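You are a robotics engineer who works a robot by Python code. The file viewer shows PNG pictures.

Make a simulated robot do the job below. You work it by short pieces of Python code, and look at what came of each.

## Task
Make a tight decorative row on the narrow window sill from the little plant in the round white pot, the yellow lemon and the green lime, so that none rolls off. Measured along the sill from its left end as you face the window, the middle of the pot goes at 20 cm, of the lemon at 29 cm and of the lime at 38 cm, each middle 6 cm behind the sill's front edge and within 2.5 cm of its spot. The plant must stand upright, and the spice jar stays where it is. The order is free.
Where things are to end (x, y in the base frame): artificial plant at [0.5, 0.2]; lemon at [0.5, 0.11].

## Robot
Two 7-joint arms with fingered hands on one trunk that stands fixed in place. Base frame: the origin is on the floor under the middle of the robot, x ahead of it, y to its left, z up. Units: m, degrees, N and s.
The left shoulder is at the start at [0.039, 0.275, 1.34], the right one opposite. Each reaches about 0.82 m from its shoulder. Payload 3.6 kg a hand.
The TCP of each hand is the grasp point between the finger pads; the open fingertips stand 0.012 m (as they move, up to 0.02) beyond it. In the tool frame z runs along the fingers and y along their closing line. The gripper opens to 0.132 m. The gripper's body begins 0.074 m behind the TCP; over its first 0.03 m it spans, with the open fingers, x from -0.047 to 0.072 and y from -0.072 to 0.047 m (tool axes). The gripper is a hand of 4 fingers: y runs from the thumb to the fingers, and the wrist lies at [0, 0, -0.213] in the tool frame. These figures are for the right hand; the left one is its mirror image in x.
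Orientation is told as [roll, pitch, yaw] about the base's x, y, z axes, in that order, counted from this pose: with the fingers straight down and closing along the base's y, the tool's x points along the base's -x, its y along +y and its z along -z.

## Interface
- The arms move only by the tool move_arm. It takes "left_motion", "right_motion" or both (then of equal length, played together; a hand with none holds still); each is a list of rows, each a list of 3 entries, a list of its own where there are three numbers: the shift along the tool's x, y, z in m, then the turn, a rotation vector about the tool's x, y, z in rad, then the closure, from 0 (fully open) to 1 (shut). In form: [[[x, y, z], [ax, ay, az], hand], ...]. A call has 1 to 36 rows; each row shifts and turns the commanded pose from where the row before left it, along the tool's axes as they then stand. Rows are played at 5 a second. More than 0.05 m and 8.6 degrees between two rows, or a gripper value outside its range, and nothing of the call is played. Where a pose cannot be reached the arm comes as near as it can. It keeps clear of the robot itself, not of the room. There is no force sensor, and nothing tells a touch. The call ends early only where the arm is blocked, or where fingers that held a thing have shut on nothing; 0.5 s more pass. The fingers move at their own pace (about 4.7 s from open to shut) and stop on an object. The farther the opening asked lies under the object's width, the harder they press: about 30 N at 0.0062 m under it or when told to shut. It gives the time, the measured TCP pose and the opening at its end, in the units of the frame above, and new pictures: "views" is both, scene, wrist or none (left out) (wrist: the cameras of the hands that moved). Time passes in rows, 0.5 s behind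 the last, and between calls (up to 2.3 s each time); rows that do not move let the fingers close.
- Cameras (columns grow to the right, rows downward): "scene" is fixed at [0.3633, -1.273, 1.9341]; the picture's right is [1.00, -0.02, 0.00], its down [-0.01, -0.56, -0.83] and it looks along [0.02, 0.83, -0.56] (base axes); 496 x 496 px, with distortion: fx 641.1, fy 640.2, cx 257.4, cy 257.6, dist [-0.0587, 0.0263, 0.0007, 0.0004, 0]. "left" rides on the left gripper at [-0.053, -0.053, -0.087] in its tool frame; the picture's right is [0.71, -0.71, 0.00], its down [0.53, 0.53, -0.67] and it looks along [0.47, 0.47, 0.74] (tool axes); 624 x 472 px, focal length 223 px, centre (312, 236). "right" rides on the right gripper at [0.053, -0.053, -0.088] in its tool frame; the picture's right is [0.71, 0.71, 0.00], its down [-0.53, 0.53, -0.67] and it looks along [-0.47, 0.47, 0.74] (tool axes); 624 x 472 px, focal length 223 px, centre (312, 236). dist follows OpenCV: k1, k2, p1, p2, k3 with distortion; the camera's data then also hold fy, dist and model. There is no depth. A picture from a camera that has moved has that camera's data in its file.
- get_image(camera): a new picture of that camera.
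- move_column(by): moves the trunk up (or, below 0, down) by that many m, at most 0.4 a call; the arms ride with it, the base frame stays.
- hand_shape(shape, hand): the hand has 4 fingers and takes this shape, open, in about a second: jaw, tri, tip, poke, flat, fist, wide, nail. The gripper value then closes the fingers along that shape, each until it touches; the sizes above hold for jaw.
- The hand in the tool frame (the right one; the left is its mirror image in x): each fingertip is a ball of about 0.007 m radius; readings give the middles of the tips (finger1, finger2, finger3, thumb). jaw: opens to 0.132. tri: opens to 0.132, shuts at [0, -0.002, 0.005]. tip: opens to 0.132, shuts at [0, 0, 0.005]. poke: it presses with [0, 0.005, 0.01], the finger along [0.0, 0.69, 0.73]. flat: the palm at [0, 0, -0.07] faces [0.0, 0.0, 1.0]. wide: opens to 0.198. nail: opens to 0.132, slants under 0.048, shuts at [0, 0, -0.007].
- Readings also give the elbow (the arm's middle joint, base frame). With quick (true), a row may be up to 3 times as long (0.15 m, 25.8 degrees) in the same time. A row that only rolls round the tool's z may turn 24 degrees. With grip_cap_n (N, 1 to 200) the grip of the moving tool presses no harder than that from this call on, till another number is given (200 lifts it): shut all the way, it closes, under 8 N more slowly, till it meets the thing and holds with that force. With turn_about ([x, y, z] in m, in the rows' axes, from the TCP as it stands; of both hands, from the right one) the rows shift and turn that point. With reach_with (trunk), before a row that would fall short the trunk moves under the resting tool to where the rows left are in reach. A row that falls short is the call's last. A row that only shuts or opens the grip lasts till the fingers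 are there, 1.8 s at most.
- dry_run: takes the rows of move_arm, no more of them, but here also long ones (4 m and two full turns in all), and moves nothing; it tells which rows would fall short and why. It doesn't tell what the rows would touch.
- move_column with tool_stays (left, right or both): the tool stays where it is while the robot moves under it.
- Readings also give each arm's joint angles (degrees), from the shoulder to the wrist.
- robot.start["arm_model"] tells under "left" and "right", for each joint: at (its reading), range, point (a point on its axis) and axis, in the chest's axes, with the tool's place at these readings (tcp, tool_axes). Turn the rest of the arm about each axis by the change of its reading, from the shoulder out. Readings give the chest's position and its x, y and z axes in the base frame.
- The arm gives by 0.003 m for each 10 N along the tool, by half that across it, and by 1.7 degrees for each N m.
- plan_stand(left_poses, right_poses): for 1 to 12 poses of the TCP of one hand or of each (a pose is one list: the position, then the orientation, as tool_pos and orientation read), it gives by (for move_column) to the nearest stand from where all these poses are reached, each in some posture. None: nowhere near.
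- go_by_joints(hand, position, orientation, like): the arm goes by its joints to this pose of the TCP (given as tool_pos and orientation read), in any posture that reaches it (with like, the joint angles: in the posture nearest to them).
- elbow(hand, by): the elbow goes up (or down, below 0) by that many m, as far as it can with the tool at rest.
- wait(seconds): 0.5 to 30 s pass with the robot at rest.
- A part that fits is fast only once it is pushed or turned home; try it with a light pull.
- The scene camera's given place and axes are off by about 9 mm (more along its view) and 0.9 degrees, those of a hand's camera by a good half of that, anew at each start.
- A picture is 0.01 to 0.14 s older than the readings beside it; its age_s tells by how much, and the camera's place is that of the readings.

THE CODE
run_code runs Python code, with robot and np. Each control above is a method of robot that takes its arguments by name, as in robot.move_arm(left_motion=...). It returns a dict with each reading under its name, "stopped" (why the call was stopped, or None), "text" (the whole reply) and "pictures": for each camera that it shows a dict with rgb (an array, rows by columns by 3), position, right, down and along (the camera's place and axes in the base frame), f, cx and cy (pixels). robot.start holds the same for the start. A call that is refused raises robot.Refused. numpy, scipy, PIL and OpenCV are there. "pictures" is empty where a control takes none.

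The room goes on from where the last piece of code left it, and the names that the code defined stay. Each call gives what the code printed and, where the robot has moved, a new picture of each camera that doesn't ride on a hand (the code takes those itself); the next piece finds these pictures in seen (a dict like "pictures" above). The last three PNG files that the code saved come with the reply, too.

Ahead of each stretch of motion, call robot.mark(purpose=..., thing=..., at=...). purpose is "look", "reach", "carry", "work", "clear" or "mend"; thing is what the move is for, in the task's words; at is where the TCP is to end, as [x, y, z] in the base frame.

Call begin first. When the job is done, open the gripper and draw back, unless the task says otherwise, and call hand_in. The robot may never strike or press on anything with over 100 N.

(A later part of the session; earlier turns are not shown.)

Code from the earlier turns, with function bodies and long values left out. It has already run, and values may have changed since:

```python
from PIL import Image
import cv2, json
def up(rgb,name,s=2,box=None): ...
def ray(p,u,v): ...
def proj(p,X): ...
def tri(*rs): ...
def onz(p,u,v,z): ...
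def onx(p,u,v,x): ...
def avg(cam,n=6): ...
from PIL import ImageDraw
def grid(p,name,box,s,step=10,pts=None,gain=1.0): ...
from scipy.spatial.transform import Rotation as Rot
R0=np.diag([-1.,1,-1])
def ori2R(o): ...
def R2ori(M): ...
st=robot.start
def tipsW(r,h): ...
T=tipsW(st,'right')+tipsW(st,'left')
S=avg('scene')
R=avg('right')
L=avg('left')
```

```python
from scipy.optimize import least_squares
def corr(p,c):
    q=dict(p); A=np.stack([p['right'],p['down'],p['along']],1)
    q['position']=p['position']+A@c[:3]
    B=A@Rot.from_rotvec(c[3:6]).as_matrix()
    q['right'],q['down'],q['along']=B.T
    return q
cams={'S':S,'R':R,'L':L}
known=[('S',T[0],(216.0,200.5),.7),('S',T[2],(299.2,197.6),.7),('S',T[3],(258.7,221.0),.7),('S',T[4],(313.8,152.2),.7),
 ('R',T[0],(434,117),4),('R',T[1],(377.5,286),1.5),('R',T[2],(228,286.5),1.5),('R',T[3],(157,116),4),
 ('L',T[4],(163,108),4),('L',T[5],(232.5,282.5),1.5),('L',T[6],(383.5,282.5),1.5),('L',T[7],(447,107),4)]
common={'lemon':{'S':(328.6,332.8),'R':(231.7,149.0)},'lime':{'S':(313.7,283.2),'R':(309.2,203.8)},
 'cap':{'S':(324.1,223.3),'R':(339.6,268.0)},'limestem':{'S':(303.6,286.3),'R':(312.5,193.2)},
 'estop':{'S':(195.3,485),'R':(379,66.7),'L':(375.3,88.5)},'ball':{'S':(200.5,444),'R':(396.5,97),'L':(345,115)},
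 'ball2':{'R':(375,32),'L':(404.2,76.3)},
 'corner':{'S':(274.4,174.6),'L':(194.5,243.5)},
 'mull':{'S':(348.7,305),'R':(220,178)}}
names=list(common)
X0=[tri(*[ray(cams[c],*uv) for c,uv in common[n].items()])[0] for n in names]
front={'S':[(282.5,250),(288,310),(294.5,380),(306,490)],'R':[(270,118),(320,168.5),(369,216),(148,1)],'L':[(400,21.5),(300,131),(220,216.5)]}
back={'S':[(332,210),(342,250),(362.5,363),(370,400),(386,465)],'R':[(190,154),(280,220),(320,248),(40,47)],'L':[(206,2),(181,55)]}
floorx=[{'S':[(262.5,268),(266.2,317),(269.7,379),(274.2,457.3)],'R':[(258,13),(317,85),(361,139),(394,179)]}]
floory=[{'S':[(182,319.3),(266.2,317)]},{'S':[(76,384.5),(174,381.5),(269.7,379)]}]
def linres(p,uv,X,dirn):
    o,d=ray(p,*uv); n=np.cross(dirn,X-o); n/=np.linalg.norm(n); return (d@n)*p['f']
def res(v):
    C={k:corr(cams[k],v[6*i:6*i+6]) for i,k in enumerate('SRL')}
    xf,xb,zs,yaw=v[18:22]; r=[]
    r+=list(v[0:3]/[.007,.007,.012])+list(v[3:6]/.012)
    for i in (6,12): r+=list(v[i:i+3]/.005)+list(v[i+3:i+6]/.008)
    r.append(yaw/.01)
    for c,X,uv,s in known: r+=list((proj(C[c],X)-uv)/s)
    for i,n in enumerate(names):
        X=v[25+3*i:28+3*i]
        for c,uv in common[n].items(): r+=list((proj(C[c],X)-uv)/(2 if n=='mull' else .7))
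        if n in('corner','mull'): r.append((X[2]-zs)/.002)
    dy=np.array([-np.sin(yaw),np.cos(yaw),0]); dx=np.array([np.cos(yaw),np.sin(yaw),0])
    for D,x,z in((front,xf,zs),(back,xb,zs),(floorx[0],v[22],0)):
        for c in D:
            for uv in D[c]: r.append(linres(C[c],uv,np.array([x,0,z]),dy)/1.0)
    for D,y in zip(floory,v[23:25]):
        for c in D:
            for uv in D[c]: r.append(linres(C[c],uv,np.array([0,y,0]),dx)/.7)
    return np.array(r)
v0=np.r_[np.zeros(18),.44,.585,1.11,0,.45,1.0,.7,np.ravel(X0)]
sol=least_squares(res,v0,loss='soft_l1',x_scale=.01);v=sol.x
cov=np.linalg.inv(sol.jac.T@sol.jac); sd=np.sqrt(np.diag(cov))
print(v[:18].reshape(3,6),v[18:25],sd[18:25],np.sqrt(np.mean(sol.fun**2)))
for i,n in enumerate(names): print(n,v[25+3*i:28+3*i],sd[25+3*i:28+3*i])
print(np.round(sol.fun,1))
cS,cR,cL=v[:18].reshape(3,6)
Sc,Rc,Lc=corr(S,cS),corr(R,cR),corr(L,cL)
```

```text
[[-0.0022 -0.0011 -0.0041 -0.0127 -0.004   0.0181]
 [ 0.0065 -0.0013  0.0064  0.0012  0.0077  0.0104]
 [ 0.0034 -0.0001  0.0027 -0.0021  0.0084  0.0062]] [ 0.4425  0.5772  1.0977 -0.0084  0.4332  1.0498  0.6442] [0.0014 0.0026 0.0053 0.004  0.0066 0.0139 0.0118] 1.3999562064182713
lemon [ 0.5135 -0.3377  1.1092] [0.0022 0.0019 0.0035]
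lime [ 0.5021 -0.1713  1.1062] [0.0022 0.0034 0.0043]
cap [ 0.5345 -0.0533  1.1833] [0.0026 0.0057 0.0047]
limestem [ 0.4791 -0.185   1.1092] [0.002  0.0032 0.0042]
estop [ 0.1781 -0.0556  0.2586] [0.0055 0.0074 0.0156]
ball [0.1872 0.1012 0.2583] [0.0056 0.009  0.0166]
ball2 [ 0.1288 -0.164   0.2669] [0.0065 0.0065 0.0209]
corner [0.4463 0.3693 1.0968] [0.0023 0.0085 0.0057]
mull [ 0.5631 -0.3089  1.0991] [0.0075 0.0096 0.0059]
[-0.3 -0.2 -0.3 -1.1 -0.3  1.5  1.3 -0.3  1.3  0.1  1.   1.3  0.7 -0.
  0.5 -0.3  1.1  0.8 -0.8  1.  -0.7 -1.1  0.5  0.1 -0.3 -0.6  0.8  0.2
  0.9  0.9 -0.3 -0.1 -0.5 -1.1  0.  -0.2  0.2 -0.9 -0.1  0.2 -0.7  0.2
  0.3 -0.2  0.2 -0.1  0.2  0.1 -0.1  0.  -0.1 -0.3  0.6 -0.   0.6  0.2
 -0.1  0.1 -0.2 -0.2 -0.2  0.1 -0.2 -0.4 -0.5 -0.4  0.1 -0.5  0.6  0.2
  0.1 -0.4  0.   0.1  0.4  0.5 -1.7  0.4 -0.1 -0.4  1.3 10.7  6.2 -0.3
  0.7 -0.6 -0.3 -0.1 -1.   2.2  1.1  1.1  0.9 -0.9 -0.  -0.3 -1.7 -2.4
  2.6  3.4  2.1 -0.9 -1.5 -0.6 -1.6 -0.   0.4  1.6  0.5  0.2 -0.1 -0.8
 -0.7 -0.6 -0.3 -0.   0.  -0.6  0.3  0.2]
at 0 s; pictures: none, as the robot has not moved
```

```python
common.pop('mull'); names=list(common)
X0=[tri(*[ray(cams[c],*uv) for c,uv in common[n].items()])[0] for n in names]
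def res(v):
    C={k:corr(cams[k],v[6*i:6*i+6]) for i,k in enumerate('SRL')}
    xf,xb,zs,yaw=v[18:22]; r=[]
    r+=list(v[0:3]/[.007,.007,.012])+list(v[3:6]/.012)
    for i in (6,12): r+=list(v[i:i+3]/.005)+list(v[i+3:i+6]/.008)
    r.append(yaw/.01)
    for c,X,uv,s in known: r+=list((proj(C[c],X)-uv)/s)
    for i,n in enumerate(names):
        X=v[25+3*i:28+3*i]
        for c,uv in common[n].items(): r+=list((proj(C[c],X)-uv)/.7)
        if n in('corner',): r.append((X[2]-zs)/.003)
        if n=='lemon': r.append((X[2]-zs-.027)/.004)
        if n=='lime': r.append((X[2]-zs-.023)/.004)
    dx=np.array([np.cos(yaw),np.sin(yaw),0])
    for D,x,z,yw in((front,xf,zs,v[-3]),(back,xb,v[-1],v[-2]),(floorx[0],v[22],0,yaw)):
        dy=np.array([-np.sin(yw),np.cos(yw),0])
        for c in D:
            for uv in D[c]: r.append(linres(C[c],uv,np.array([x,0,z]),dy)/1.0)
    for D,y in zip(floory,v[23:25]):
        for c in D:
            for uv in D[c]: r.append(linres(C[c],uv,np.array([0,y,0]),dx)/.7)
    return np.array(r)
v0=np.r_[np.zeros(18),.44,.585,1.11,0,.45,1.0,.7,np.ravel(X0),0,0,1.1]
sol=least_squares(res,v0,loss='soft_l1',x_scale=.01);v=sol.x
cov=np.linalg.inv(sol.jac.T@sol.jac); sd=np.sqrt(np.diag(cov))
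print(v[:18].reshape(3,6),v[18:25],sd[18:25],v[-3:],sd[-3:],np.sqrt(np.mean(sol.fun**2)))
for i,n in enumerate(names): print(n,v[25+3*i:28+3*i],sd[25+3*i:28+3*i])
print(np.round(sol.fun,1))
cS,cR,cL=v[:18].reshape(3,6)
Sc,Rc,Lc=corr(S,cS),corr(R,cR),corr(L,cL)
zs=v[20]
for h in (.02,.025,.03,.035): 
    X=onz(Sc,322.6,446.5,zs+h); d=(X-Sc['position'])@Sc['along']; print(h,X,'diam',41.5*d/641)
    for nm,uv in (('rim',(323,437)),('top',(321,388))):
        o,dd=ray(Sc,*uv); print('  ',nm,o+dd*(X[1]-o[1])/dd[1]-[0,0,zs])
```

```text
[[-0.0017 -0.0025  0.0067 -0.0134 -0.0041  0.0137]
 [ 0.0066 -0.0021  0.0057 -0.0036  0.0072  0.0071]
 [ 0.0034 -0.      0.0023 -0.0002  0.0063  0.003 ]] [0.443  0.5736 1.0861 0.0014 0.4413 1.0472 0.6439] [0.0014 0.0024 0.0036 0.0043 0.0066 0.0119 0.0104] [-0.0032 -0.0148  1.1134] [0.0036 0.0041 0.0058] 0.5526023208582732
lemon [ 0.5132 -0.3374  1.1126] [0.002  0.0019 0.0032]
lime [ 0.5018 -0.1719  1.109 ] [0.002  0.003  0.0037]
cap [ 0.5335 -0.0544  1.1855] [0.0024 0.0053 0.0042]
limestem [ 0.479  -0.1855  1.1117] [0.0019 0.0031 0.004 ]
estop [ 0.1831 -0.0547  0.2616] [0.0054 0.0067 0.0134]
ball [0.1917 0.1018 0.2606] [0.0055 0.0082 0.0144]
ball2 [ 0.1337 -0.1631  0.2656] [0.0064 0.0061 0.0188]
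corner [0.4454 0.3841 1.0854] [0.0021 0.0075 0.0046]
[-0.2 -0.4  0.6 -1.1 -0.3  1.1  1.3 -0.4  1.1 -0.4  0.9  0.9  0.7 -0.
  0.5 -0.   0.8  0.4  0.1  0.5 -1.1 -0.5  0.6 -0.1 -0.1  0.5  0.5  0.1
  1.4  0.5 -0.3  0.1 -0.8 -0.9  0.4  0.3  0.4 -0.5 -0.1  0.4 -0.3  0.2
  0.7 -0.2  0.1 -0.1  0.2 -0.1  0.2 -0.2  0.1 -0.2 -0.  -0.1  0.2 -0.
  0.2  0.3 -0.2  0.1 -0.3 -0.  -0.   0.4 -0.1 -0.1 -0.3 -0.2  0.2 -0.3
  0.7  0.4  0.3 -0.4  0.   0.1  0.3  0.1 -0.3  0.1 -0.1 -0.2 -0.7 -0.2
  0.3 -0.2  0.8 -0.4 -0.4 -0.   0.2  0.6 -0.2 -0.8 -2.2  1.2  1.4 -0.8
  0.1 -0.   1.  -1.2 -0.2  0.5  0.4 -0.3  0.1  0.5  0.1 -0.2 -0.6 -0.7
  0.1 -0.1 -0.2  0.3 -0.1]
0.02 [ 0.473  -0.6023  1.1061] diam 0.06583280478587071
   rim [ 0.4725 -0.6023  0.043 ]
   top [ 0.4645 -0.6023  0.153 ]
0.025 [ 0.4723 -0.6063  1.1111] diam 0.06543447497085332
   rim [ 0.4718 -0.6063  0.0479]
   top [ 0.4638 -0.6063  0.1572]
0.03 [ 0.4716 -0.6103  1.1161] diam 0.0650361451558359
   rim [ 0.4712 -0.6103  0.0528]
   top [ 0.4632 -0.6103  0.1614]
0.035 [ 0.4709 -0.6143  1.1211] diam 0.06463781534081853
   rim [ 0.4705 -0.6143  0.0576]
   top [ 0.4626 -0.6143  0.1656]
at 0 s; pictures: none, as the robot has not moved
```

```python
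print('handle end?',tri(ray(Sc,336,192),ray(Rc,223.5,271)))
for x in (.555,.565,.575): print('plate',x,onx(Sc,363,128,x),'mullion R',onx(Rc,220,178,x),onx(Rc,250,199,x),onx(Rc,190,226,x),onx(Rc,225,270,x))
for y in (-.3,-.27,-.24,-.2,-.1):
    out=[]
    for uv in((336,192),(337,126),(363,128)):
        o,d=ray(Sc,*uv); out.append(o+d*(y-o[1])/d[1])
    print(y,out)
for x in (.44,.5,.57): print('wall',onx(Sc,458,0,x),onx(Sc,384,495,x))
# ellipsoid fits from silhouettes
def sil(p,box,fn):
    rgb=p['rgb'][box[1]:box[3],box[0]:box[2]]; s=6
    big=cv2.resize(rgb,None,fx=s,fy=s,interpolation=cv2.INTER_CUBIC).astype(float)
    m=fn(big).astype(np.uint8)
    cs,_=cv2.findContours(m,cv2.RETR_EXTERNAL,cv2.CHAIN_APPROX_NONE)
    c=max(cs,key=cv2.contourArea); h=cv2.convexHull(c)[:,0,:]
    return (h+.5)/s-.5+np.array(box[:2])
yel=lambda b:(b[...,1]-b[...,2]>45)
def fitell(obs,c0,a0,b0,yaw0):
    rays=[ray(p,*uv) for p,pts in obs for uv in pts]
    O=np.array([r[0] for r in rays]);D=np.array([r[1] for r in rays])
    def f(w):
        M=Rot.from_euler('z',-w[5]).as_matrix()/np.array([w[3],w[4],w[4]])[:,None]
        o=(O-w[:3])@M.T;d=D@M.T;d/=np.linalg.norm(d,axis=1)[:,None]
        return (np.linalg.norm(np.cross(o,d),axis=1)-1)*w[4]*1000
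    s=least_squares(f,np.r_[c0,a0,b0,yaw0],x_scale=[.01]*5+[1],loss='soft_l1'); return s.x,np.degrees(s.x[5]),np.std(s.fun)
print('lemon',fitell([(Sc,sil(S,(308,308,348,358),yel)),(Rc,sil(R,(200,118,262,180),yel))],[.513,-.337,1.113],.037,.027,1.6))
print('lime',fitell([(Sc,sil(S,(296,267,332,300),yel)),(Rc,sil(R,(292,185,326,222),yel))],[.502,-.172,1.11],.027,.022,.5))
```

```text
handle end? (array([ 0.5095, -0.2789,  1.3642]), [np.float64(0.024230751558386526), np.float64(0.024230751558386342)])
plate 0.555 [ 0.555  -0.2955  1.5149] mullion R [ 0.555  -0.3261  1.1386] [ 0.555  -0.2675  1.1377] [ 0.555  -0.3264  1.263 ] [ 0.555  -0.267   1.2986]
plate 0.565 [ 0.565  -0.2452  1.4933] mullion R [ 0.565  -0.3253  1.1238] [ 0.565  -0.2641  1.123 ] [ 0.565  -0.3256  1.2537] [ 0.565  -0.2636  1.2908]
plate 0.575 [ 0.575  -0.195   1.4717] mullion R [ 0.575  -0.3245  1.1091] [ 0.575  -0.2607  1.1082] [ 0.575  -0.3247  1.2443] [ 0.575  -0.2601  1.283 ]
-0.3 [array([ 0.5165, -0.3   ,  1.3999]), array([ 0.5116, -0.3   ,  1.5213]), array([ 0.5541, -0.3   ,  1.5169])]
-0.27 [array([ 0.5213, -0.27  ,  1.3834]), array([ 0.5162, -0.27  ,  1.5085]), array([ 0.5601, -0.27  ,  1.504 ])]
-0.24 [array([ 0.5261, -0.24  ,  1.3668]), array([ 0.5209, -0.24  ,  1.4957]), array([ 0.566 , -0.24  ,  1.4911])]
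-0.2 [array([ 0.5325, -0.2   ,  1.3448]), array([ 0.5271, -0.2   ,  1.4787]), array([ 0.574 , -0.2   ,  1.4739])]
-0.1 [array([ 0.5486, -0.1   ,  1.2896]), array([ 0.5426, -0.1   ,  1.4361]), array([ 0.5939, -0.1   ,  1.4308])]
wall [ 0.44   -1.0276  1.8789] [ 0.44   -1.0338  1.5961]
wall [ 0.5    -0.8448  1.8378] [ 0.5    -0.8558  1.3382]
wall [ 0.57   -0.6316  1.7899] [ 0.57   -0.648   1.0373]
lemon (array([ 0.512 , -0.3358,  1.1136,  0.0404,  0.0268,  1.4565]), np.float64(83.4494302712012), np.float64(1.0368896164811547))
lime (array([ 0.5036, -0.1698,  1.1091,  0.026 ,  0.0232,  0.1398]), np.float64(8.010459920664594), np.float64(0.8684495844253529))
at 0 s; pictures: none, as the robot has not moved
```

```python
from scipy.spatial.transform import Slerp, RotationSpline
from scipy.interpolate import PchipInterpolator, CubicSpline
def HR(h,tilt,az,psi):
    "tilt from vertical, azimuth of the wrist seen from the TCP, azimuth of the camera before tilting"
    yaw=psi+(45 if h=='left' else 135); a=np.radians(az)
    return Rot.from_rotvec(np.radians(tilt)*np.array([-np.sin(a),np.cos(a),0])).as_matrix()@Rot.from_euler('z',yaw,degrees=True).as_matrix()@R0
last=dict(robot.start); clos={'left':0.,'right':0.}
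def cur(h): return np.array(last[h+'_tool_pos']),ori2R(last[h+'_orientation'])
def path(h,wps,vmax=.035,wmax=7.5,start=None,ease=True,nmin=2):
    "wps: (pos,R,closure); a smooth path through them, eased at both ends"
    p0,M0=cur(h) if start is None else start[:2]
    Ps=np.array([p0]+[w[0] for w in wps],float);Ms=Rot.from_matrix([M0]+[w[1] for w in wps]);Cs=[clos[h] if start is None else start[2]]+[w[2] for w in wps]
    seg=[max(np.linalg.norm(Ps[i+1]-Ps[i])/vmax,np.degrees((Ms[i].inv()*Ms[i+1]).magnitude())/wmax,1e-3) for i in range(len(wps))]
    s=np.r_[0,np.cumsum(seg)];fp=PchipInterpolator(s,Ps);fr=Slerp(s,Ms)
    ss=np.linspace(0,s[-1],600);pp=fp(ss);rr=fr(ss)
    ds=np.maximum(np.linalg.norm(np.diff(pp,axis=0),axis=1)/vmax,np.degrees((rr[:-1].inv()*rr[1:]).magnitude())/wmax)
    l=np.r_[0,np.cumsum(ds+1e-9)];n=nmin
    while True:
        i=np.arange(n);w=np.minimum(1,np.minimum(i+1,n-i)/3.5) if ease else np.ones(n)
        if w.sum()>=l[-1]:break
        n+=1
    t=np.clip(np.interp(np.cumsum(w)/w.sum()*l[-1],l,ss),0,s[-1])
    return [(p0,M0,Cs[0])]+[(fp(x),fr(x).as_matrix(),float(np.interp(x,s,Cs))) for x in t]
def rows(ps):
    return [[(a[1].T@(b[0]-a[0])).tolist(),Rot.from_matrix(a[1].T@b[1]).as_rotvec().tolist(),float(b[2])] for a,b in zip(ps[:-1],ps[1:])]
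def spheres(h,p,M,r):
    out=[]
    for k,(a,b) in enumerate([(1,0),(0,1),(-1,0),(0,-1)]):
        pl=np.array([(.032,-.08,.011),(.058,-.036,.010),(max(r+.004,r*.7+.018),-.009,.008),(r,.005,.007)])
        for i in range(3):
            for t in np.linspace(0,1,4):
                q=pl[i]*(1-t)+pl[i+1]*t; out.append((a*q[0],b*q[0],q[1],q[2]))
    for z in(-.1,-.12,-.14,-.17): out.append((0,0,z,.034))
    out.append((0,0,-.213,.055)); out.append((.058*(1 if h=='right' else -1),-.058,-.096,.022))
    o=np.array(out); return p+o[:,:3]@M.T,o[:,3]
def dcyl(X,c,r,z0,z1):
    a=np.hypot(X[:,0]-c[0],X[:,1]-c[1])-r;b=np.maximum(z0-X[:,2],X[:,2]-z1)
    return np.where((a>0)&(b>0),np.hypot(a,b),np.maximum(a,b))
def dsill(X):
    a=.44-X[:,0];b=X[:,2]-zs; return np.where((a>0)&(b>0),np.hypot(a,b),np.maximum(a,b))
OBS={'jar':lambda X:dcyl(X,(.5335,-.054),.022,zs,1.187),'window':lambda X:.572-X[:,0],'sill':dsill,
 'handle':lambda X:np.minimum(dcyl(X,(.52,-.28),.02,1.375,1.53),dcyl(X,(.53,-.22),.02,1.345,1.5))}
def clear(h,ps,extra={},r=None):
    O={**OBS,**extra};m={k:9 for k in O}
    for p,M,c in ps:
        X,rr=spheres(h,p,M,r or .007+.066*(1-c))
        for k in O:m[k]=min(m[k],(O[k](X)-rr).min())
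    return {k:round(float(x),3) for k,x in m.items()}
def go(h,ps,views='wrist',**kw):
    global last
    r=robot.move_arm(**{h+'_motion':rows(ps)},views=views,**kw); last=r; clos[h]=ps[-1][2]
    print('stopped',r['stopped'],'t',r['t'],{k:r[h+'_'+k] for k in('tool_pos','orientation','finger_gap','fingertips','joint angles','elbow')},'aim',ps[-1][0],R2ori(ps[-1][1]),r['chest position'])
    return r
def dry(h,ps): print(robot.dry_run(**{h+'_motion':rows(ps)})['text'])
lime=np.array([.503,-.171,1.109])
Ml=HR('left',20,140,-165); print(R2ori(Ml))
Mmid=HR('left',8,150,-110)
ps=path('left',[((.44,-.03,1.29),Mmid,.1),(lime-Ml[:,2]*.1,Ml,.3),(lime,Ml,.4)])
print(len(ps),clear('left',ps)); dry('left',ps)
# right hand: pot pick and place
for az0,az1 in((180,215),):
    M0=HR('right',38,az0,az0);M1=HR('right',38,az1,az1)
    p0,Mc=cur('right')
    dry('right',[(p0,Mc,0),(np.array([.41,-.606,1.2]),M0,0),(np.array([.472,-.606,1.118]),M0,0),(np.array([.42,-.5,1.2]),M0,0),(np.array([.41,-.27,1.2]),HR('right',38,195,195),0),(np.array([.42,0,1.2]),M1,0),(np.array([.5,.2,1.118]),M1,0)])
```

```text
[  19.7197   -3.4049 -120.592 ]
23 {'jar': 0.025, 'window': 0.021, 'sill': -0.004, 'handle': 0.057}
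left hand would fall short: row 21, 22 (row 21: the arm would meet the robot's body; short by 0.01 m and 0.0 degrees; no clear posture reaches the last pose from here; it does with the tool turned by [-8.0, -13.0, 1.0] degrees about the base axes; with reach_with the robot looks for a place from which the rows are in reach)
left fingertips at the last pose, as now bent (base frame): [[0.466, -0.234, 1.111], [0.563, -0.205, 1.131], [0.541, -0.108, 1.102], [0.444, -0.137, 1.082]]
right hand would fall short: row 4, 5, 6 (row 4: joint 3, 7 at its end (1 is at the shoulder); short by 0.17 m and 11.0 degrees; the last pose is in reach with the trunk moved by 0.05 m; with reach_with the robot looks for a place from which the rows are in reach)
right fingertips at the last pose, as now bent (base frame): [[0.439, 0.221, 1.085], [0.505, 0.266, 1.148], [0.563, 0.183, 1.148], [0.498, 0.136, 1.085]]
at 0 s; pictures: scene
```

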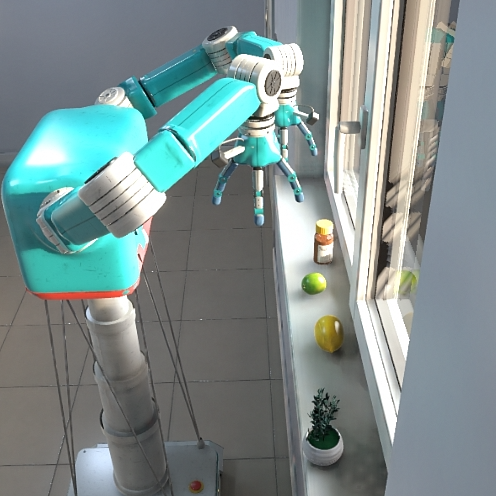

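```python
def dry2(pl,pr):
    a,b=rows(pl),rows(pr);n=max(len(a),len(b))
    a+=[[[0,0,0],[0,0,0],a[-1][2]]]*(n-len(a));b+=[[[0,0,0],[0,0,0],b[-1][2]]]*(n-len(b))
    t=robot.dry_run(left_motion=a,right_motion=b)['text']
    print('\n'.join(l for l in t.split('\n') if 'fingertips' not in l))
A=lambda *x:np.array(x,float)
l0=cur('left')+(0,);r0=cur('right')+(0,)
print('left to lime, right away')
dry2([l0,l0,(A(.44,-.03,1.29),Mmid,.1),(lime-Ml[:,2]*.1,Ml,.3),(lime,Ml,.4)],[r0,(A(.40,-.6,1.3),r0[1],0)])
lpark=(A(.36,.42,1.3),HR('left',0,0,-15),0)
for az1,off in((215,90),(200,90),(230,90),(215,0),(245,0)):
    print(az1,off)
    M0=HR('right',38,180,180+off);M1=HR('right',38,az1,az1+off);Mm=HR('right',38,(180+2*az1)/3,(180+2*az1)/3+off)
    dry2([l0,lpark],[r0,(A(.41,-.606,1.2),M0,0),(A(.472,-.606,1.118),M0,0),(A(.45,-.5,1.22),M0,0),(A(.44,-.27,1.22),Mm,0),(A(.44,0,1.22),M1,0),(A(.5,.2,1.15),M1,0),(A(.5,.2,1.118),M1,0)])
```

```text
left to lime, right away
left hand would fall short: row 4 (row 4: the arm would meet the robot's body; short by 0.017 m and 0.0 degrees; no clear posture reaches the last pose from here; it does with the tool turned by [-8.0, -13.0, 1.0] degrees about the base axes; with reach_with the robot looks for a place from which the rows are in reach)
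215 90
every row is in reach
200 90
right hand would fall short: row 6, 7 (row 6: the arm would meet the robot's body; short by 0.034 m and 0.0 degrees; no clear posture reaches the last pose from here; it does with the tool turned by [11.0, -7.0, 7.0] degrees about the base axes; with reach_with the robot looks for a place from which the rows are in reach)
230 90
every row is in reach
215 0
right hand would fall short: row 4, 6, 7 (row 4: joint 7 at its end (1 is at the shoulder); short by 0.127 m and 12.0 degrees; the last pose is in reach with the trunk moved by 0.05 m; with reach_with the robot looks for a place from which the rows are in reach)
245 0
every row is in reach
at 0 s; pictures: scene
```

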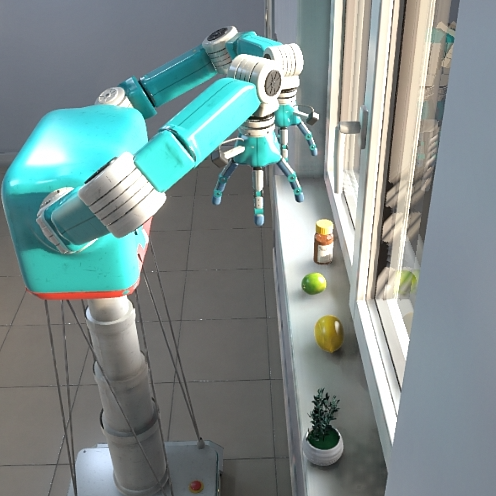

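```python
Ml=HR('right',12,185,212)
pre=lime-Ml[:,2]*.085
pr=path('right',[(A(.45,-.20,1.28),HR('right',9,185,215),.22),(pre,Ml,.36)],vmax=.026)
pl=path('left',[(A(.33,.39,1.30),cur('left')[1],0)],vmax=.034)
print(len(pr),len(pl),clear('right',pr))
a,b=rows(pl),rows(pr);n=max(len(a),len(b))
a+=[[[0,0,0],[0,0,0],a[-1][2]]]*(n-len(a));b+=[[[0,0,0],[0,0,0],b[-1][2]]]*(n-len(b))
t=robot.dry_run(left_motion=a,right_motion=b)['text'];print(t)
dry2([l0,pl[-1]],[r0,(pre,Ml,0),(lime,Ml,0),(A(.46,-.06,1.2),Ml,0),(A(.5,.02,1.15),Ml,0),(A(.5,.02,1.11),Ml,0)])
if 'every row' in t:
    robot.mark(purpose='reach',thing='green lime',at=[.503,-.171,1.112])
    r=robot.move_arm(left_motion=a,right_motion=b,views='wrist');last=r;clos['right']=.36
    print(r['text'])
    R1=r['pictures']['right'];L1=r['pictures']['left'];r1=r
    grid(corr(R1,cR),'a.png',(0,0,624,472),2,40,pts=tipsW(r,'right')+[lime,A(.5335,-.0544,1.1855)])
    grid(corr(L1,cL),'b.png',(0,0,624,472),2,40,pts=tipsW(r,'left'))
```

```text
14 14 {'jar': 0.05, 'window': 0.029, 'sill': 0.084, 'handle': 0.007}
every row is in reach
left fingertips at the last pose, as now bent (base frame): [[0.402, 0.391, 1.297], [0.329, 0.464, 1.297], [0.256, 0.391, 1.297], [0.329, 0.318, 1.297]]
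right fingertips at the last pose, as now bent (base frame): [[0.417, -0.156, 1.175], [0.501, -0.103, 1.194], [0.554, -0.189, 1.203], [0.469, -0.244, 1.184]]
every row is in reach
t: 3.9
left_tool_pos: [0.3279, 0.3928, 1.3016]
left_orientation: [-0.1, 0.2, 0.1]
left_finger_gap: 0.1319
left_shape: jaw
left_fingertips: [[-0.0731, -0.0004, 0.005], [0.0, 0.0729, 0.0048], [0.0732, 0.0004, 0.0052], [0.0, -0.0737, 0.0053]]
left_joint angles: [95.3, 99.7, -67.9, 118.0, -62.0, 102.3, -47.0]
left_elbow: [0.1075, 0.5643, 1.444]
right_tool_pos: [0.4837, -0.1725, 1.1945]
right_orientation: [3.8, -11.4, -13.2]
right_finger_gap: 0.0837
right_shape: jaw
right_fingertips: [[0.0491, 0.0007, 0.0052], [0.0003, 0.0487, 0.0048], [-0.0493, 0.0003, 0.0051], [-0.0004, -0.0492, 0.0046]]
right_joint angles: [106.9, 56.1, -95.1, 104.0, -79.4, 70.7, 170.0]
right_elbow: [0.2904, -0.4187, 1.4606]
left joints allow a turn about the tool's z of: [120.0, -220.0]
right joints allow a turn about the tool's z of: [0.0, -340.0]
trunk travel left (down, up): [-0.59, 0.085]
chest position: [0.0013, 0.0005, 1.3127]
chest axes: [[1.0, 0.0002, -0.0024], [-0.0002, 1.0, 0.0], [0.0024, 0.0, 1.0]]
at 4 s; pictures: scene, a.png, b.png
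```

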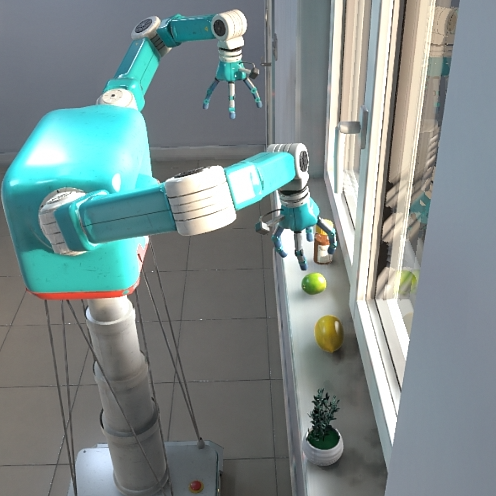

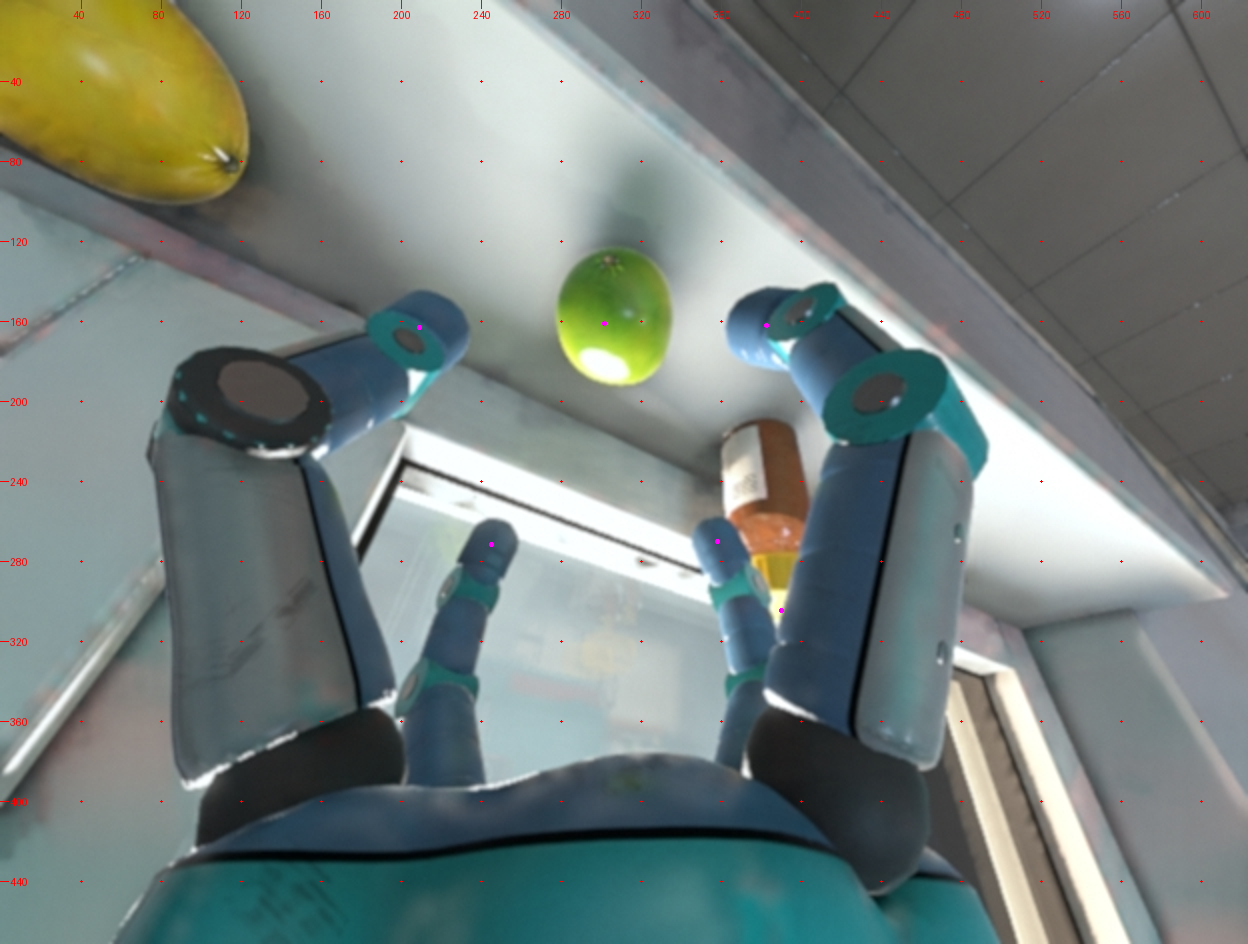

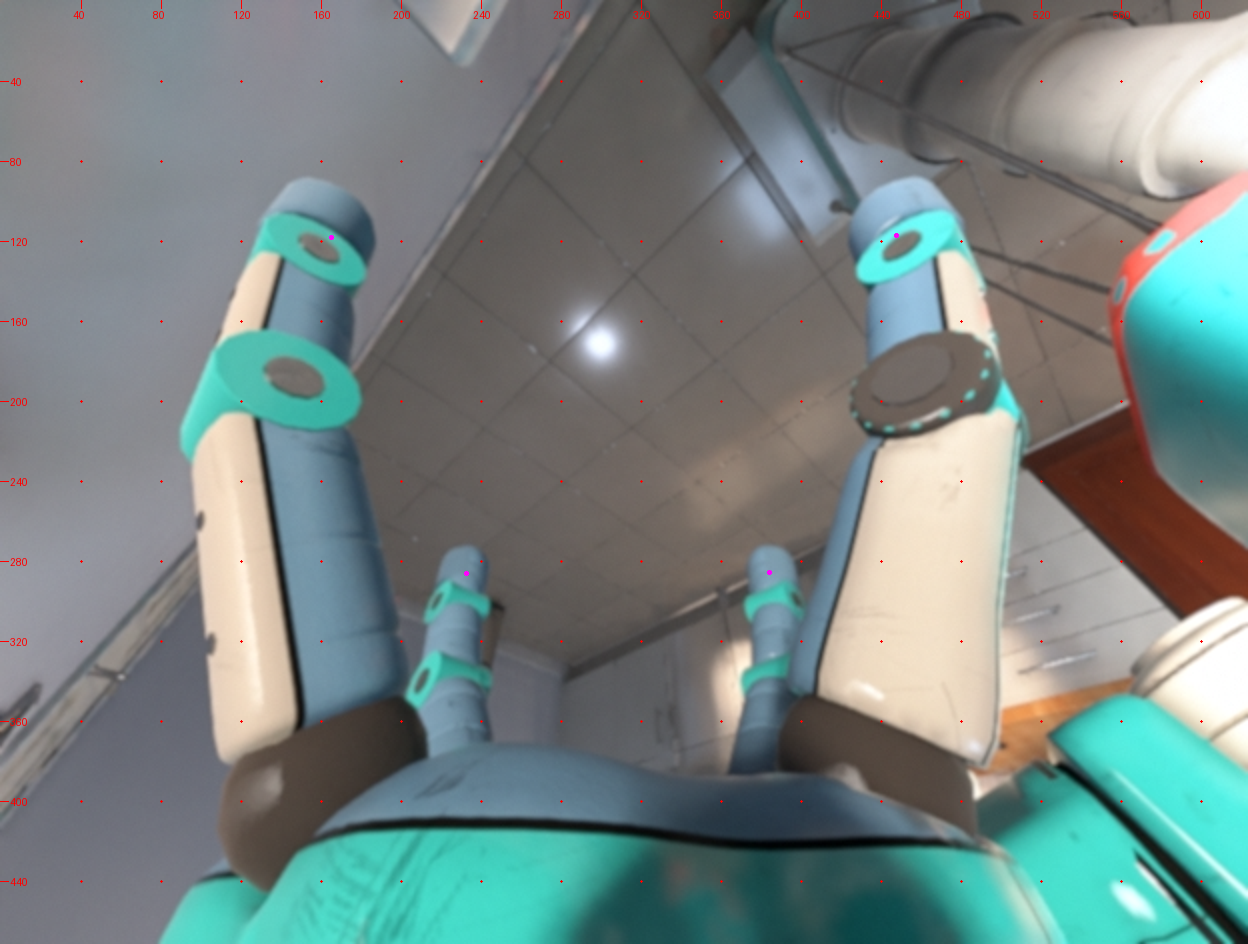

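```python
S1=seen['scene']
M=ori2R(r1['right_orientation']);print(M.T@(R1['position']-r1['right_tool_pos']),M.T@R1['along'],M.T@R1['right'])
M=ori2R(st['right_orientation']);print(M.T@(R['position']-st['right_tool_pos']),M.T@R['along'],M.T@R['right'])
grid(corr(S1,cS),'a.png',(245,180,365,300),8,pts=tipsW(r1,'right'))
grid(corr(S1,cS),'b.png',(190,50,290,130),8,pts=tipsW(r1,'left'))
grid(corr(R1,cR),'c.png',(170,100,430,320),5,20,pts=tipsW(r1,'right'))
```

```text
[ 0.0523 -0.0539 -0.0878] [-0.4722  0.472   0.7445] [ 0.7065  0.7078 -0.0006]
[ 0.053  -0.0553 -0.0892] [-0.4728  0.474   0.7429] [ 0.7069  0.7073 -0.0014]
at 4 s; pictures: a.png, b.png, c.png
```

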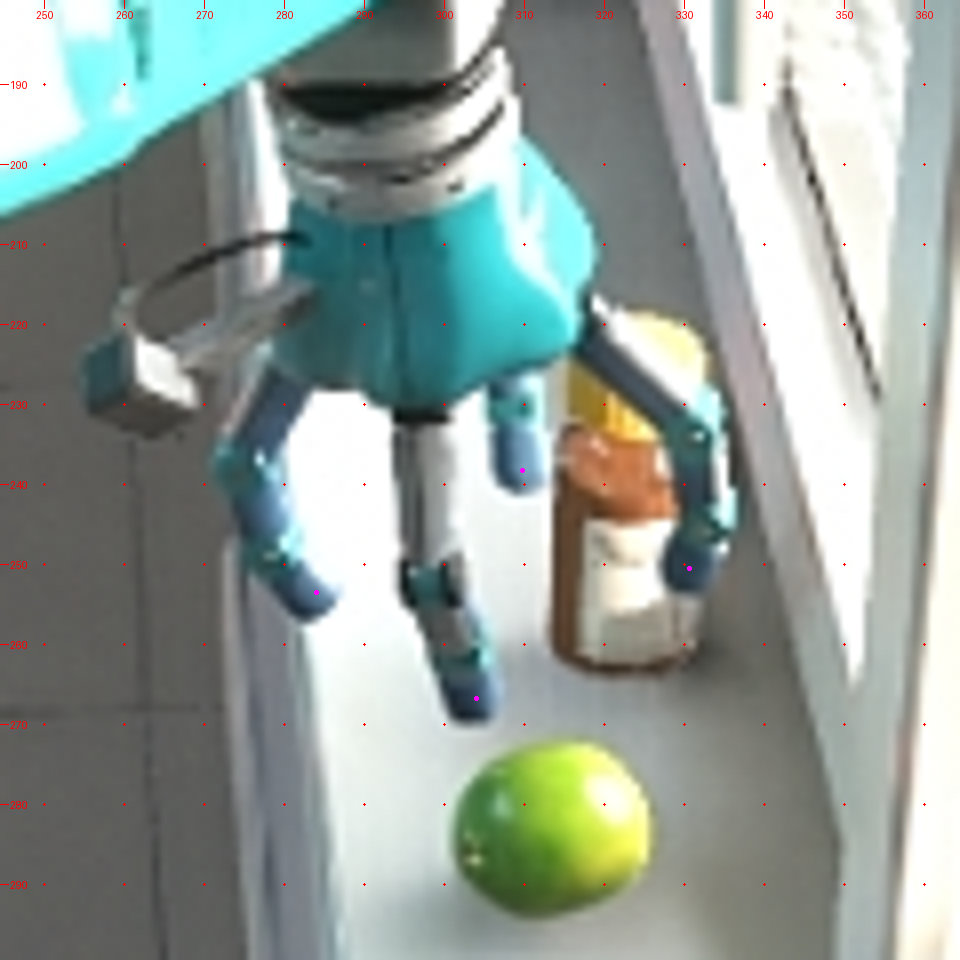

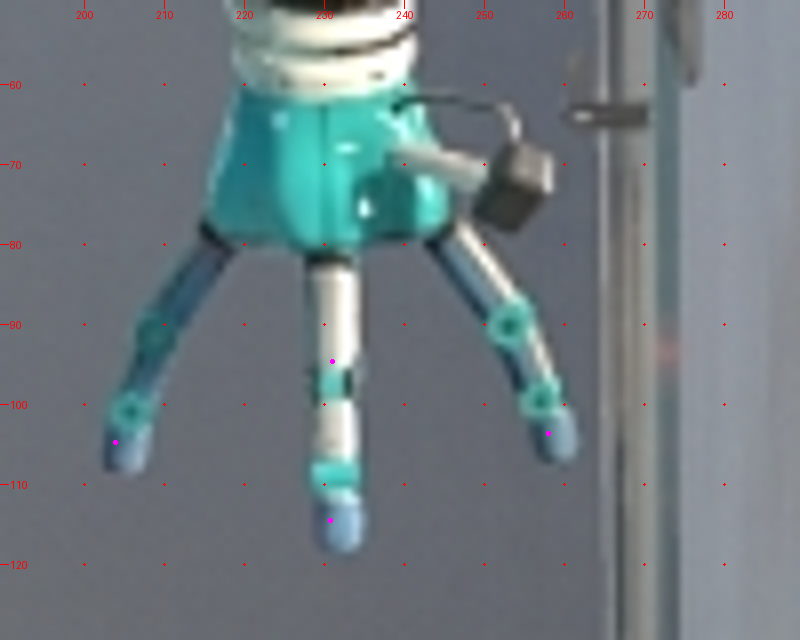

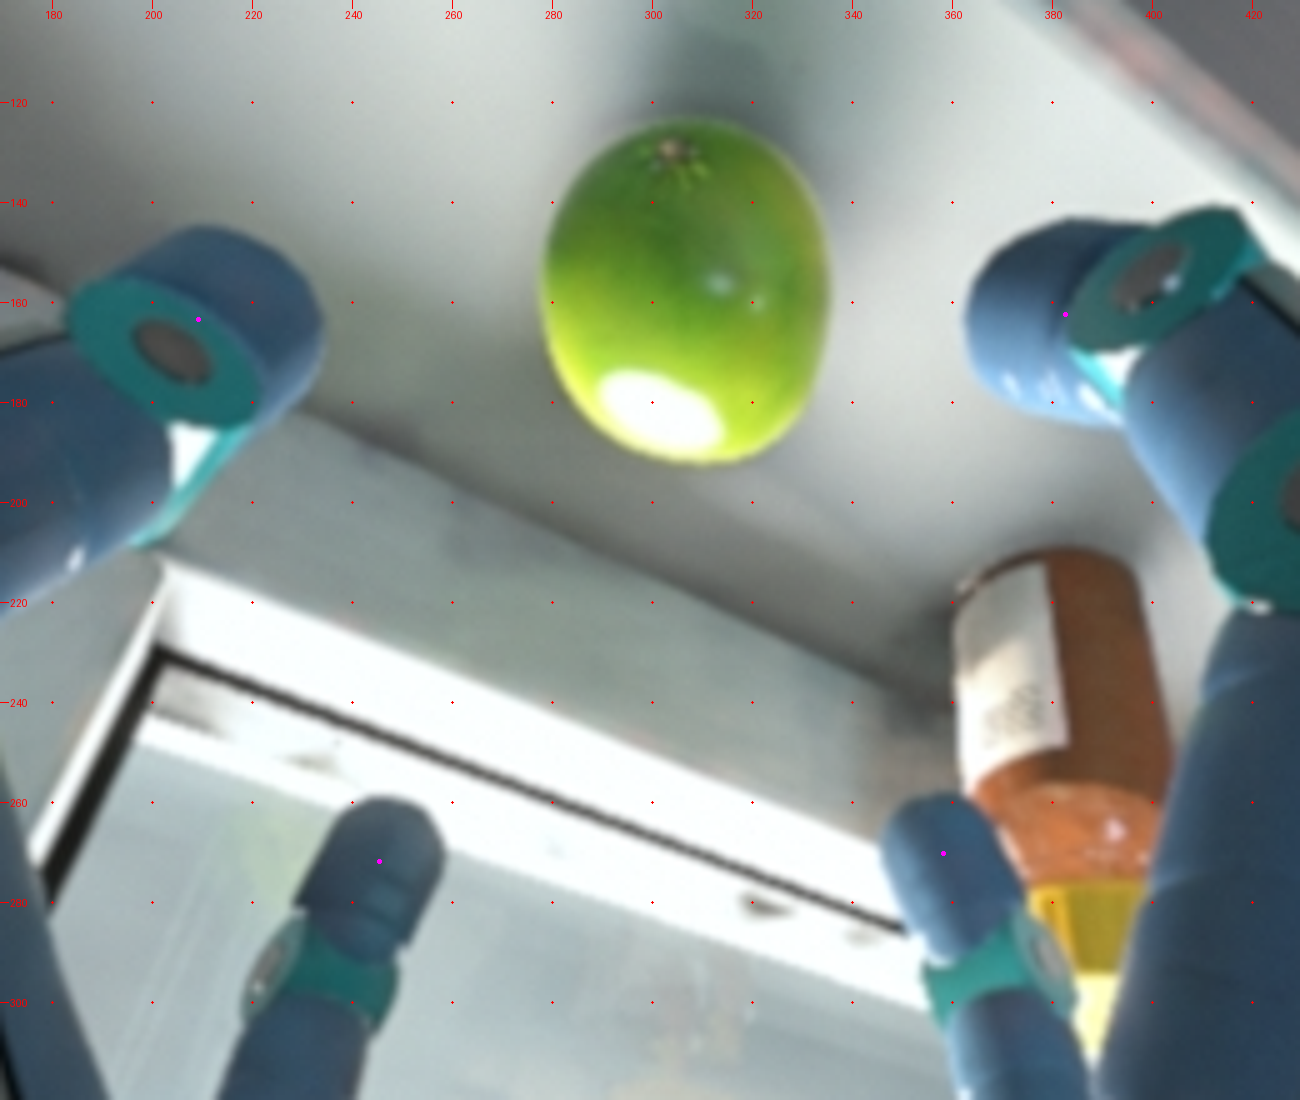

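```python
def nomcam(h):
    s=1 if h=='right' else -1
    al=A(-.4725*s,.4725,.744);al/=np.linalg.norm(al);ri=A(1,s,0)/np.sqrt(2)
    return dict(position=A(.053*s,-.053,-.0875),right=ri,down=np.cross(al,ri),along=al,f=222.6,cx=312.,cy=236.)
def fuse(p,r,h='right'):
    q=dict(p);M=ori2R(r[h+'_orientation']);q['position']=.5*(p['position']+np.array(r[h+'_tool_pos'])+M@nomcam(h)['position']);return q
PIC={'S':(S,0,0),'R':(fuse(R,st),1,1),'L':(fuse(L,st,'left'),2,1),'R1':(fuse(R1,r1),1,1),'L1':(fuse(L1,r1,'left'),2,1),'Rn':(nomcam('right'),1,0),'Ln':(nomcam('left'),2,0)}
ft=st['right_fingertips'];fl=st['left_fingertips'];f1=r1['right_fingertips'];T1=tipsW(r1,'right');TL=tipsW(r1,'left')
KN=[k for k in known if k[0]=='S']+[('Rn',ft[0],(434,117),4),('Rn',ft[1],(377.5,286),1.5),('Rn',ft[2],(228,286.5),1.5),('Rn',ft[3],(157,116),4),
 ('Ln',fl[0],(163,108),4),('Ln',fl[1],(232.5,282.5),1.5),('Ln',fl[2],(383.5,282.5),1.5),('Ln',fl[3],(447,107),4),
 ('Rn',f1[0],(380,163),2.5),('Rn',f1[1],(357.3,269.7),1.2),('Rn',f1[2],(246.6,270.3),1.2),('Rn',f1[3],(215,163.5),2.5),
 ('S',T1[0],(283.2,253.5),.7),('S',T1[1],(309.2,237.8),.7),('S',T1[2],(330.7,250),.7),('S',T1[3],(303.5,266.4),.7),
 ('S',A(.402,.391,1.297),(259,104.5),.7),('S',A(.256,.391,1.297),(205.2,105.8),.7),('S',A(.329,.318,1.297),(232,115.6),.7)]
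CM={k:dict(x) for k,x in common.items()}
CM['lime']['R1']=(306.6,158.5);CM['limestem']['R1']=(303.8,129.3);CM['corner']['R1']=(613,296.5);CM['corner']['L1']=(226,27)
FR={k:list(x) for k,x in front.items()};FR['R1']=[(371,100),(428,145.5)]
def BA(verbose=True):
    global cS,cR,cL,zs,PT,CC
    pn=[k for k in PIC if PIC[k][2]];nm=list(CM)
    def unpack(v):
        C={}
        for k,(p,ci,nz) in PIC.items():
            q=corr(p,v[6*ci:6*ci+6])
            if nz: j=21+6*pn.index(k);q=corr(q,v[j:j+6])
            C[k]=q
        return C,dict(zip(nm,v[21+6*len(pn):].reshape(-1,3)))
    lab=[]
    def res(v):
        C,X=unpack(v);xf,z,yw=v[18:21];r=[];lab.clear()
        def add(l,x): x=np.atleast_1d(x);r.extend(x);lab.extend([l]*len(x))
        add('pS',np.r_[v[0:3]/[.007,.007,.012],v[3:6]/.012])
        for i in (6,12): add('pH',np.r_[v[i:i+3]/.005,v[i+3:i+6]/.008])
        for j in range(len(pn)): add('n'+pn[j],v[21+6*j:27+6*j]/np.r_[[.001]*3,[.002]*3])
        for c,Y,uv,s in KN: add('k'+c,(proj(C[c],Y)-uv)/s)
        for n in nm:
            for c,uv in CM[n].items(): add(n+c,(proj(C[c],X[n])-uv)/(.7 if c in 'SRL' else 1.3))
        add('cz',(X['corner'][2]-z)/.003);add('lz',(X['lemon'][2]-z-.0268)/.002);add('iz',(X['lime'][2]-z-.0225)/.002)
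        for c in FR:
            for uv in FR[c]: add('fr'+c,linres(C[c],uv,A(xf,0,z),A(-np.sin(yw),np.cos(yw),0))/1.5)
        return np.array(r)
    cs=[cS,cR,cL]
    X0=[tri(*[ray(corr(PIC[c][0],cs[PIC[c][1]]),*uv) for c,uv in CM[n].items()])[0] for n in nm]
    s=least_squares(res,np.r_[cS,cR,cL,.443,zs,0,np.zeros(6*len(pn)),np.ravel(X0)],loss='soft_l1',x_scale=.01);v=s.x
    sd=np.sqrt(np.diag(np.linalg.inv(s.jac.T@s.jac)))
    cS,cR,cL=v[:18].reshape(3,6);zs=v[19];CC,PT=unpack(v)
    print(cS,cR,'front,z,yaw',v[18:21],sd[18:21])
    for n,e in zip(nm,sd[21+6*len(pn):].reshape(-1,3)): print(n,PT[n],e)
    print('outliers',[(l,round(float(x),1)) for l,x in zip(lab,s.fun) if abs(x)>2])
BA()
print('lime',fitell([(CC['S'],sil(S,(296,267,332,300),yel)),(CC['R'],sil(R,(292,185,326,222),yel)),(CC['R1'],sil(R1,(270,115,345,200),lambda b:b[...,1]-b[...,2]>30))],[.502,-.172,1.11],.027,.022,.5))
```

```text
[ 0.0016 -0.0016 -0.0052 -0.0133 -0.0067  0.0134] [ 0.0045 -0.002   0.0026 -0.0048  0.013   0.0033] front,z,yaw [ 0.444   1.0818 -0.0012] [0.0014 0.0022 0.0037]
lemon [ 0.5152 -0.3369  1.109 ] [0.0015 0.0015 0.0021]
lime [ 0.5025 -0.1683  1.1039] [0.0015 0.0017 0.0022]
cap [ 0.5352 -0.0486  1.1819] [0.0021 0.0048 0.0038]
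limestem [ 0.4798 -0.1833  1.1082] [0.0014 0.0016 0.0025]
estop [ 0.1791 -0.0504  0.247 ] [0.004  0.0051 0.0095]
ball [0.1874 0.1083 0.2457] [0.0042 0.0066 0.0105]
ball2 [ 0.1294 -0.1604  0.2494] [0.0052 0.0046 0.0163]
corner [0.4441 0.3971 1.0783] [0.0015 0.0023 0.0021]
outliers []
lime (array([ 0.5043, -0.1666,  1.1038,  0.0279,  0.0241,  0.5442]), np.float64(31.180770059741356), np.float64(1.1688448813860084))
at 4 s; pictures: none, as the robot has not moved
```

```python
lime=A(.5035,-.1675,1.104)
g=lime-Ml[:,2]*.003
ps=path('right',[(g,Ml,.45)],vmax=.022)
print(len(ps),clear('right',ps))
r=go('right',ps);R2=r['pictures']['right'];r2=r
grid(corr(R2,cR),'a.png',(0,0,624,472),2,40,pts=tipsW(r,'right')+[lime])
```

```text
8 {'jar': 0.031, 'window': 0.011, 'sill': 0.005, 'handle': 0.015}
stopped None t 5.6 {'tool_pos': [0.5039, -0.1691, 1.1064], 'orientation': [3.8, -11.3, -13.2], 'finger_gap': 0.0733, 'fingertips': [[0.0431, 0.0001, 0.0047], [-0.0003, 0.0433, 0.0058], [-0.0426, 0.0005, 0.0063], [0.0001, -0.043, 0.0048]], 'joint angles': [98.2, 50.2, -98.7, 99.9, -88.1, 63.3, 171.9], 'elbow': [0.3158, -0.4035, 1.4138]} aim [ 0.5029 -0.1676  1.1069] [  3.758  -11.4046 -13.3754] [0.0016, 0.0004, 1.3126]
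at 6 s; pictures: scene, a.png
```

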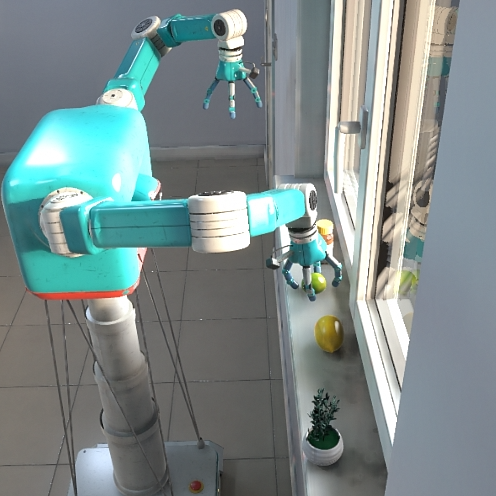

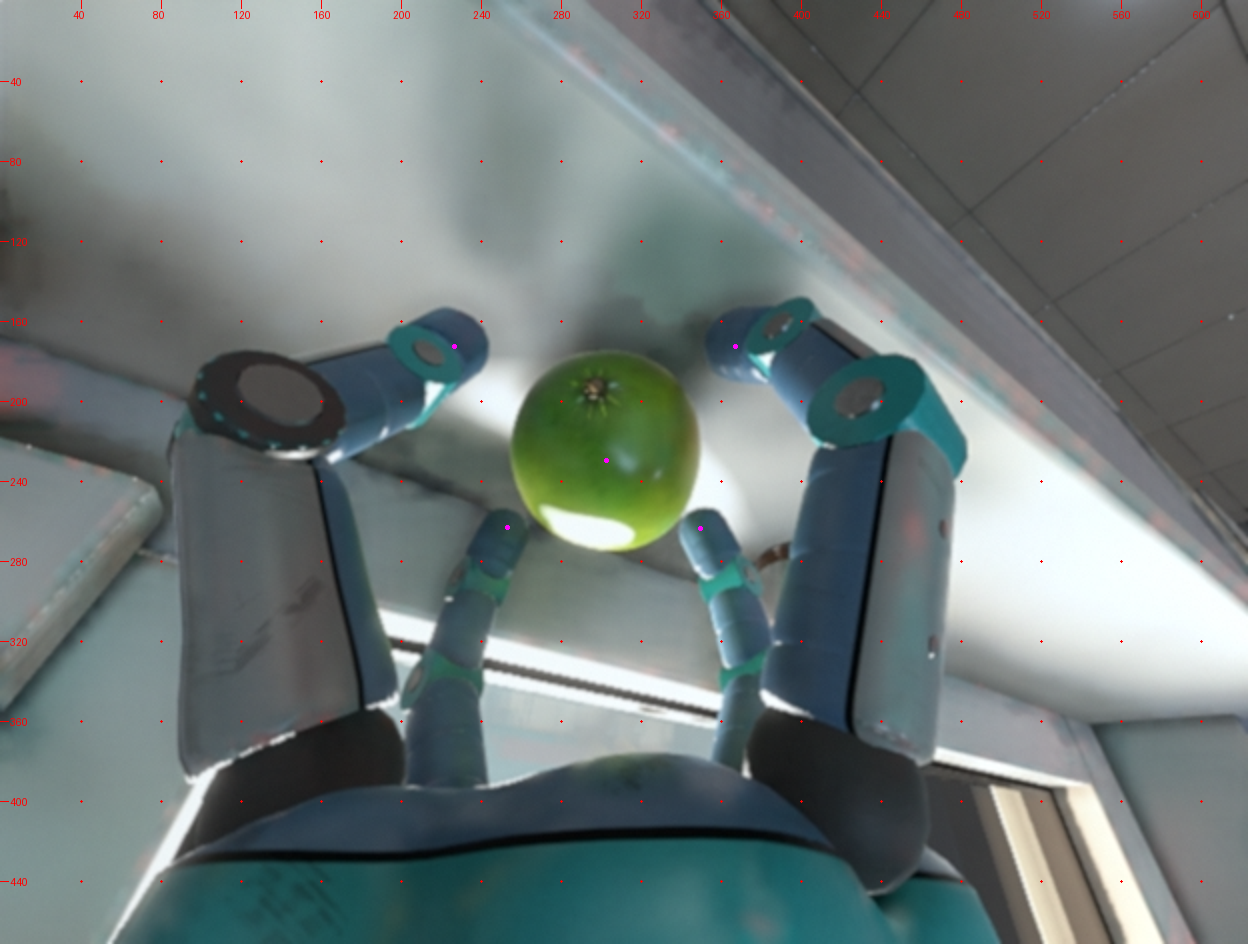

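```python
def grip(h,c,n=1,views='wrist',**kw):
    p,M=cur(h); return go(h,[(p,M,c)]*(n+1),views=views,**kw)
r=grip('right',1.0,grip_cap_n=8);R3=r['pictures']['right'];r3=r
grid(corr(R3,cR),'a.png',(150,100,470,340),4,20,pts=tipsW(r,'right')+[lime])
```

```text
stopped None t 7.5 {'tool_pos': [0.5039, -0.169, 1.1067], 'orientation': [3.8, -11.4, -13.2], 'finger_gap': 0.0469, 'fingertips': [[0.0308, -0.0004, 0.005], [0.0005, 0.0307, 0.0046], [-0.0267, 0.0005, 0.0049], [0.0002, -0.03, 0.0057]], 'joint angles': [98.3, 50.3, -98.7, 99.9, -88.1, 63.3, 172.0], 'elbow': [0.3124, -0.4036, 1.4127]} aim [ 0.5039 -0.1691  1.1064] [  3.8 -11.3 -13.2] [0.0016, 0.0004, 1.3126]
at 8 s; pictures: scene, a.png
```

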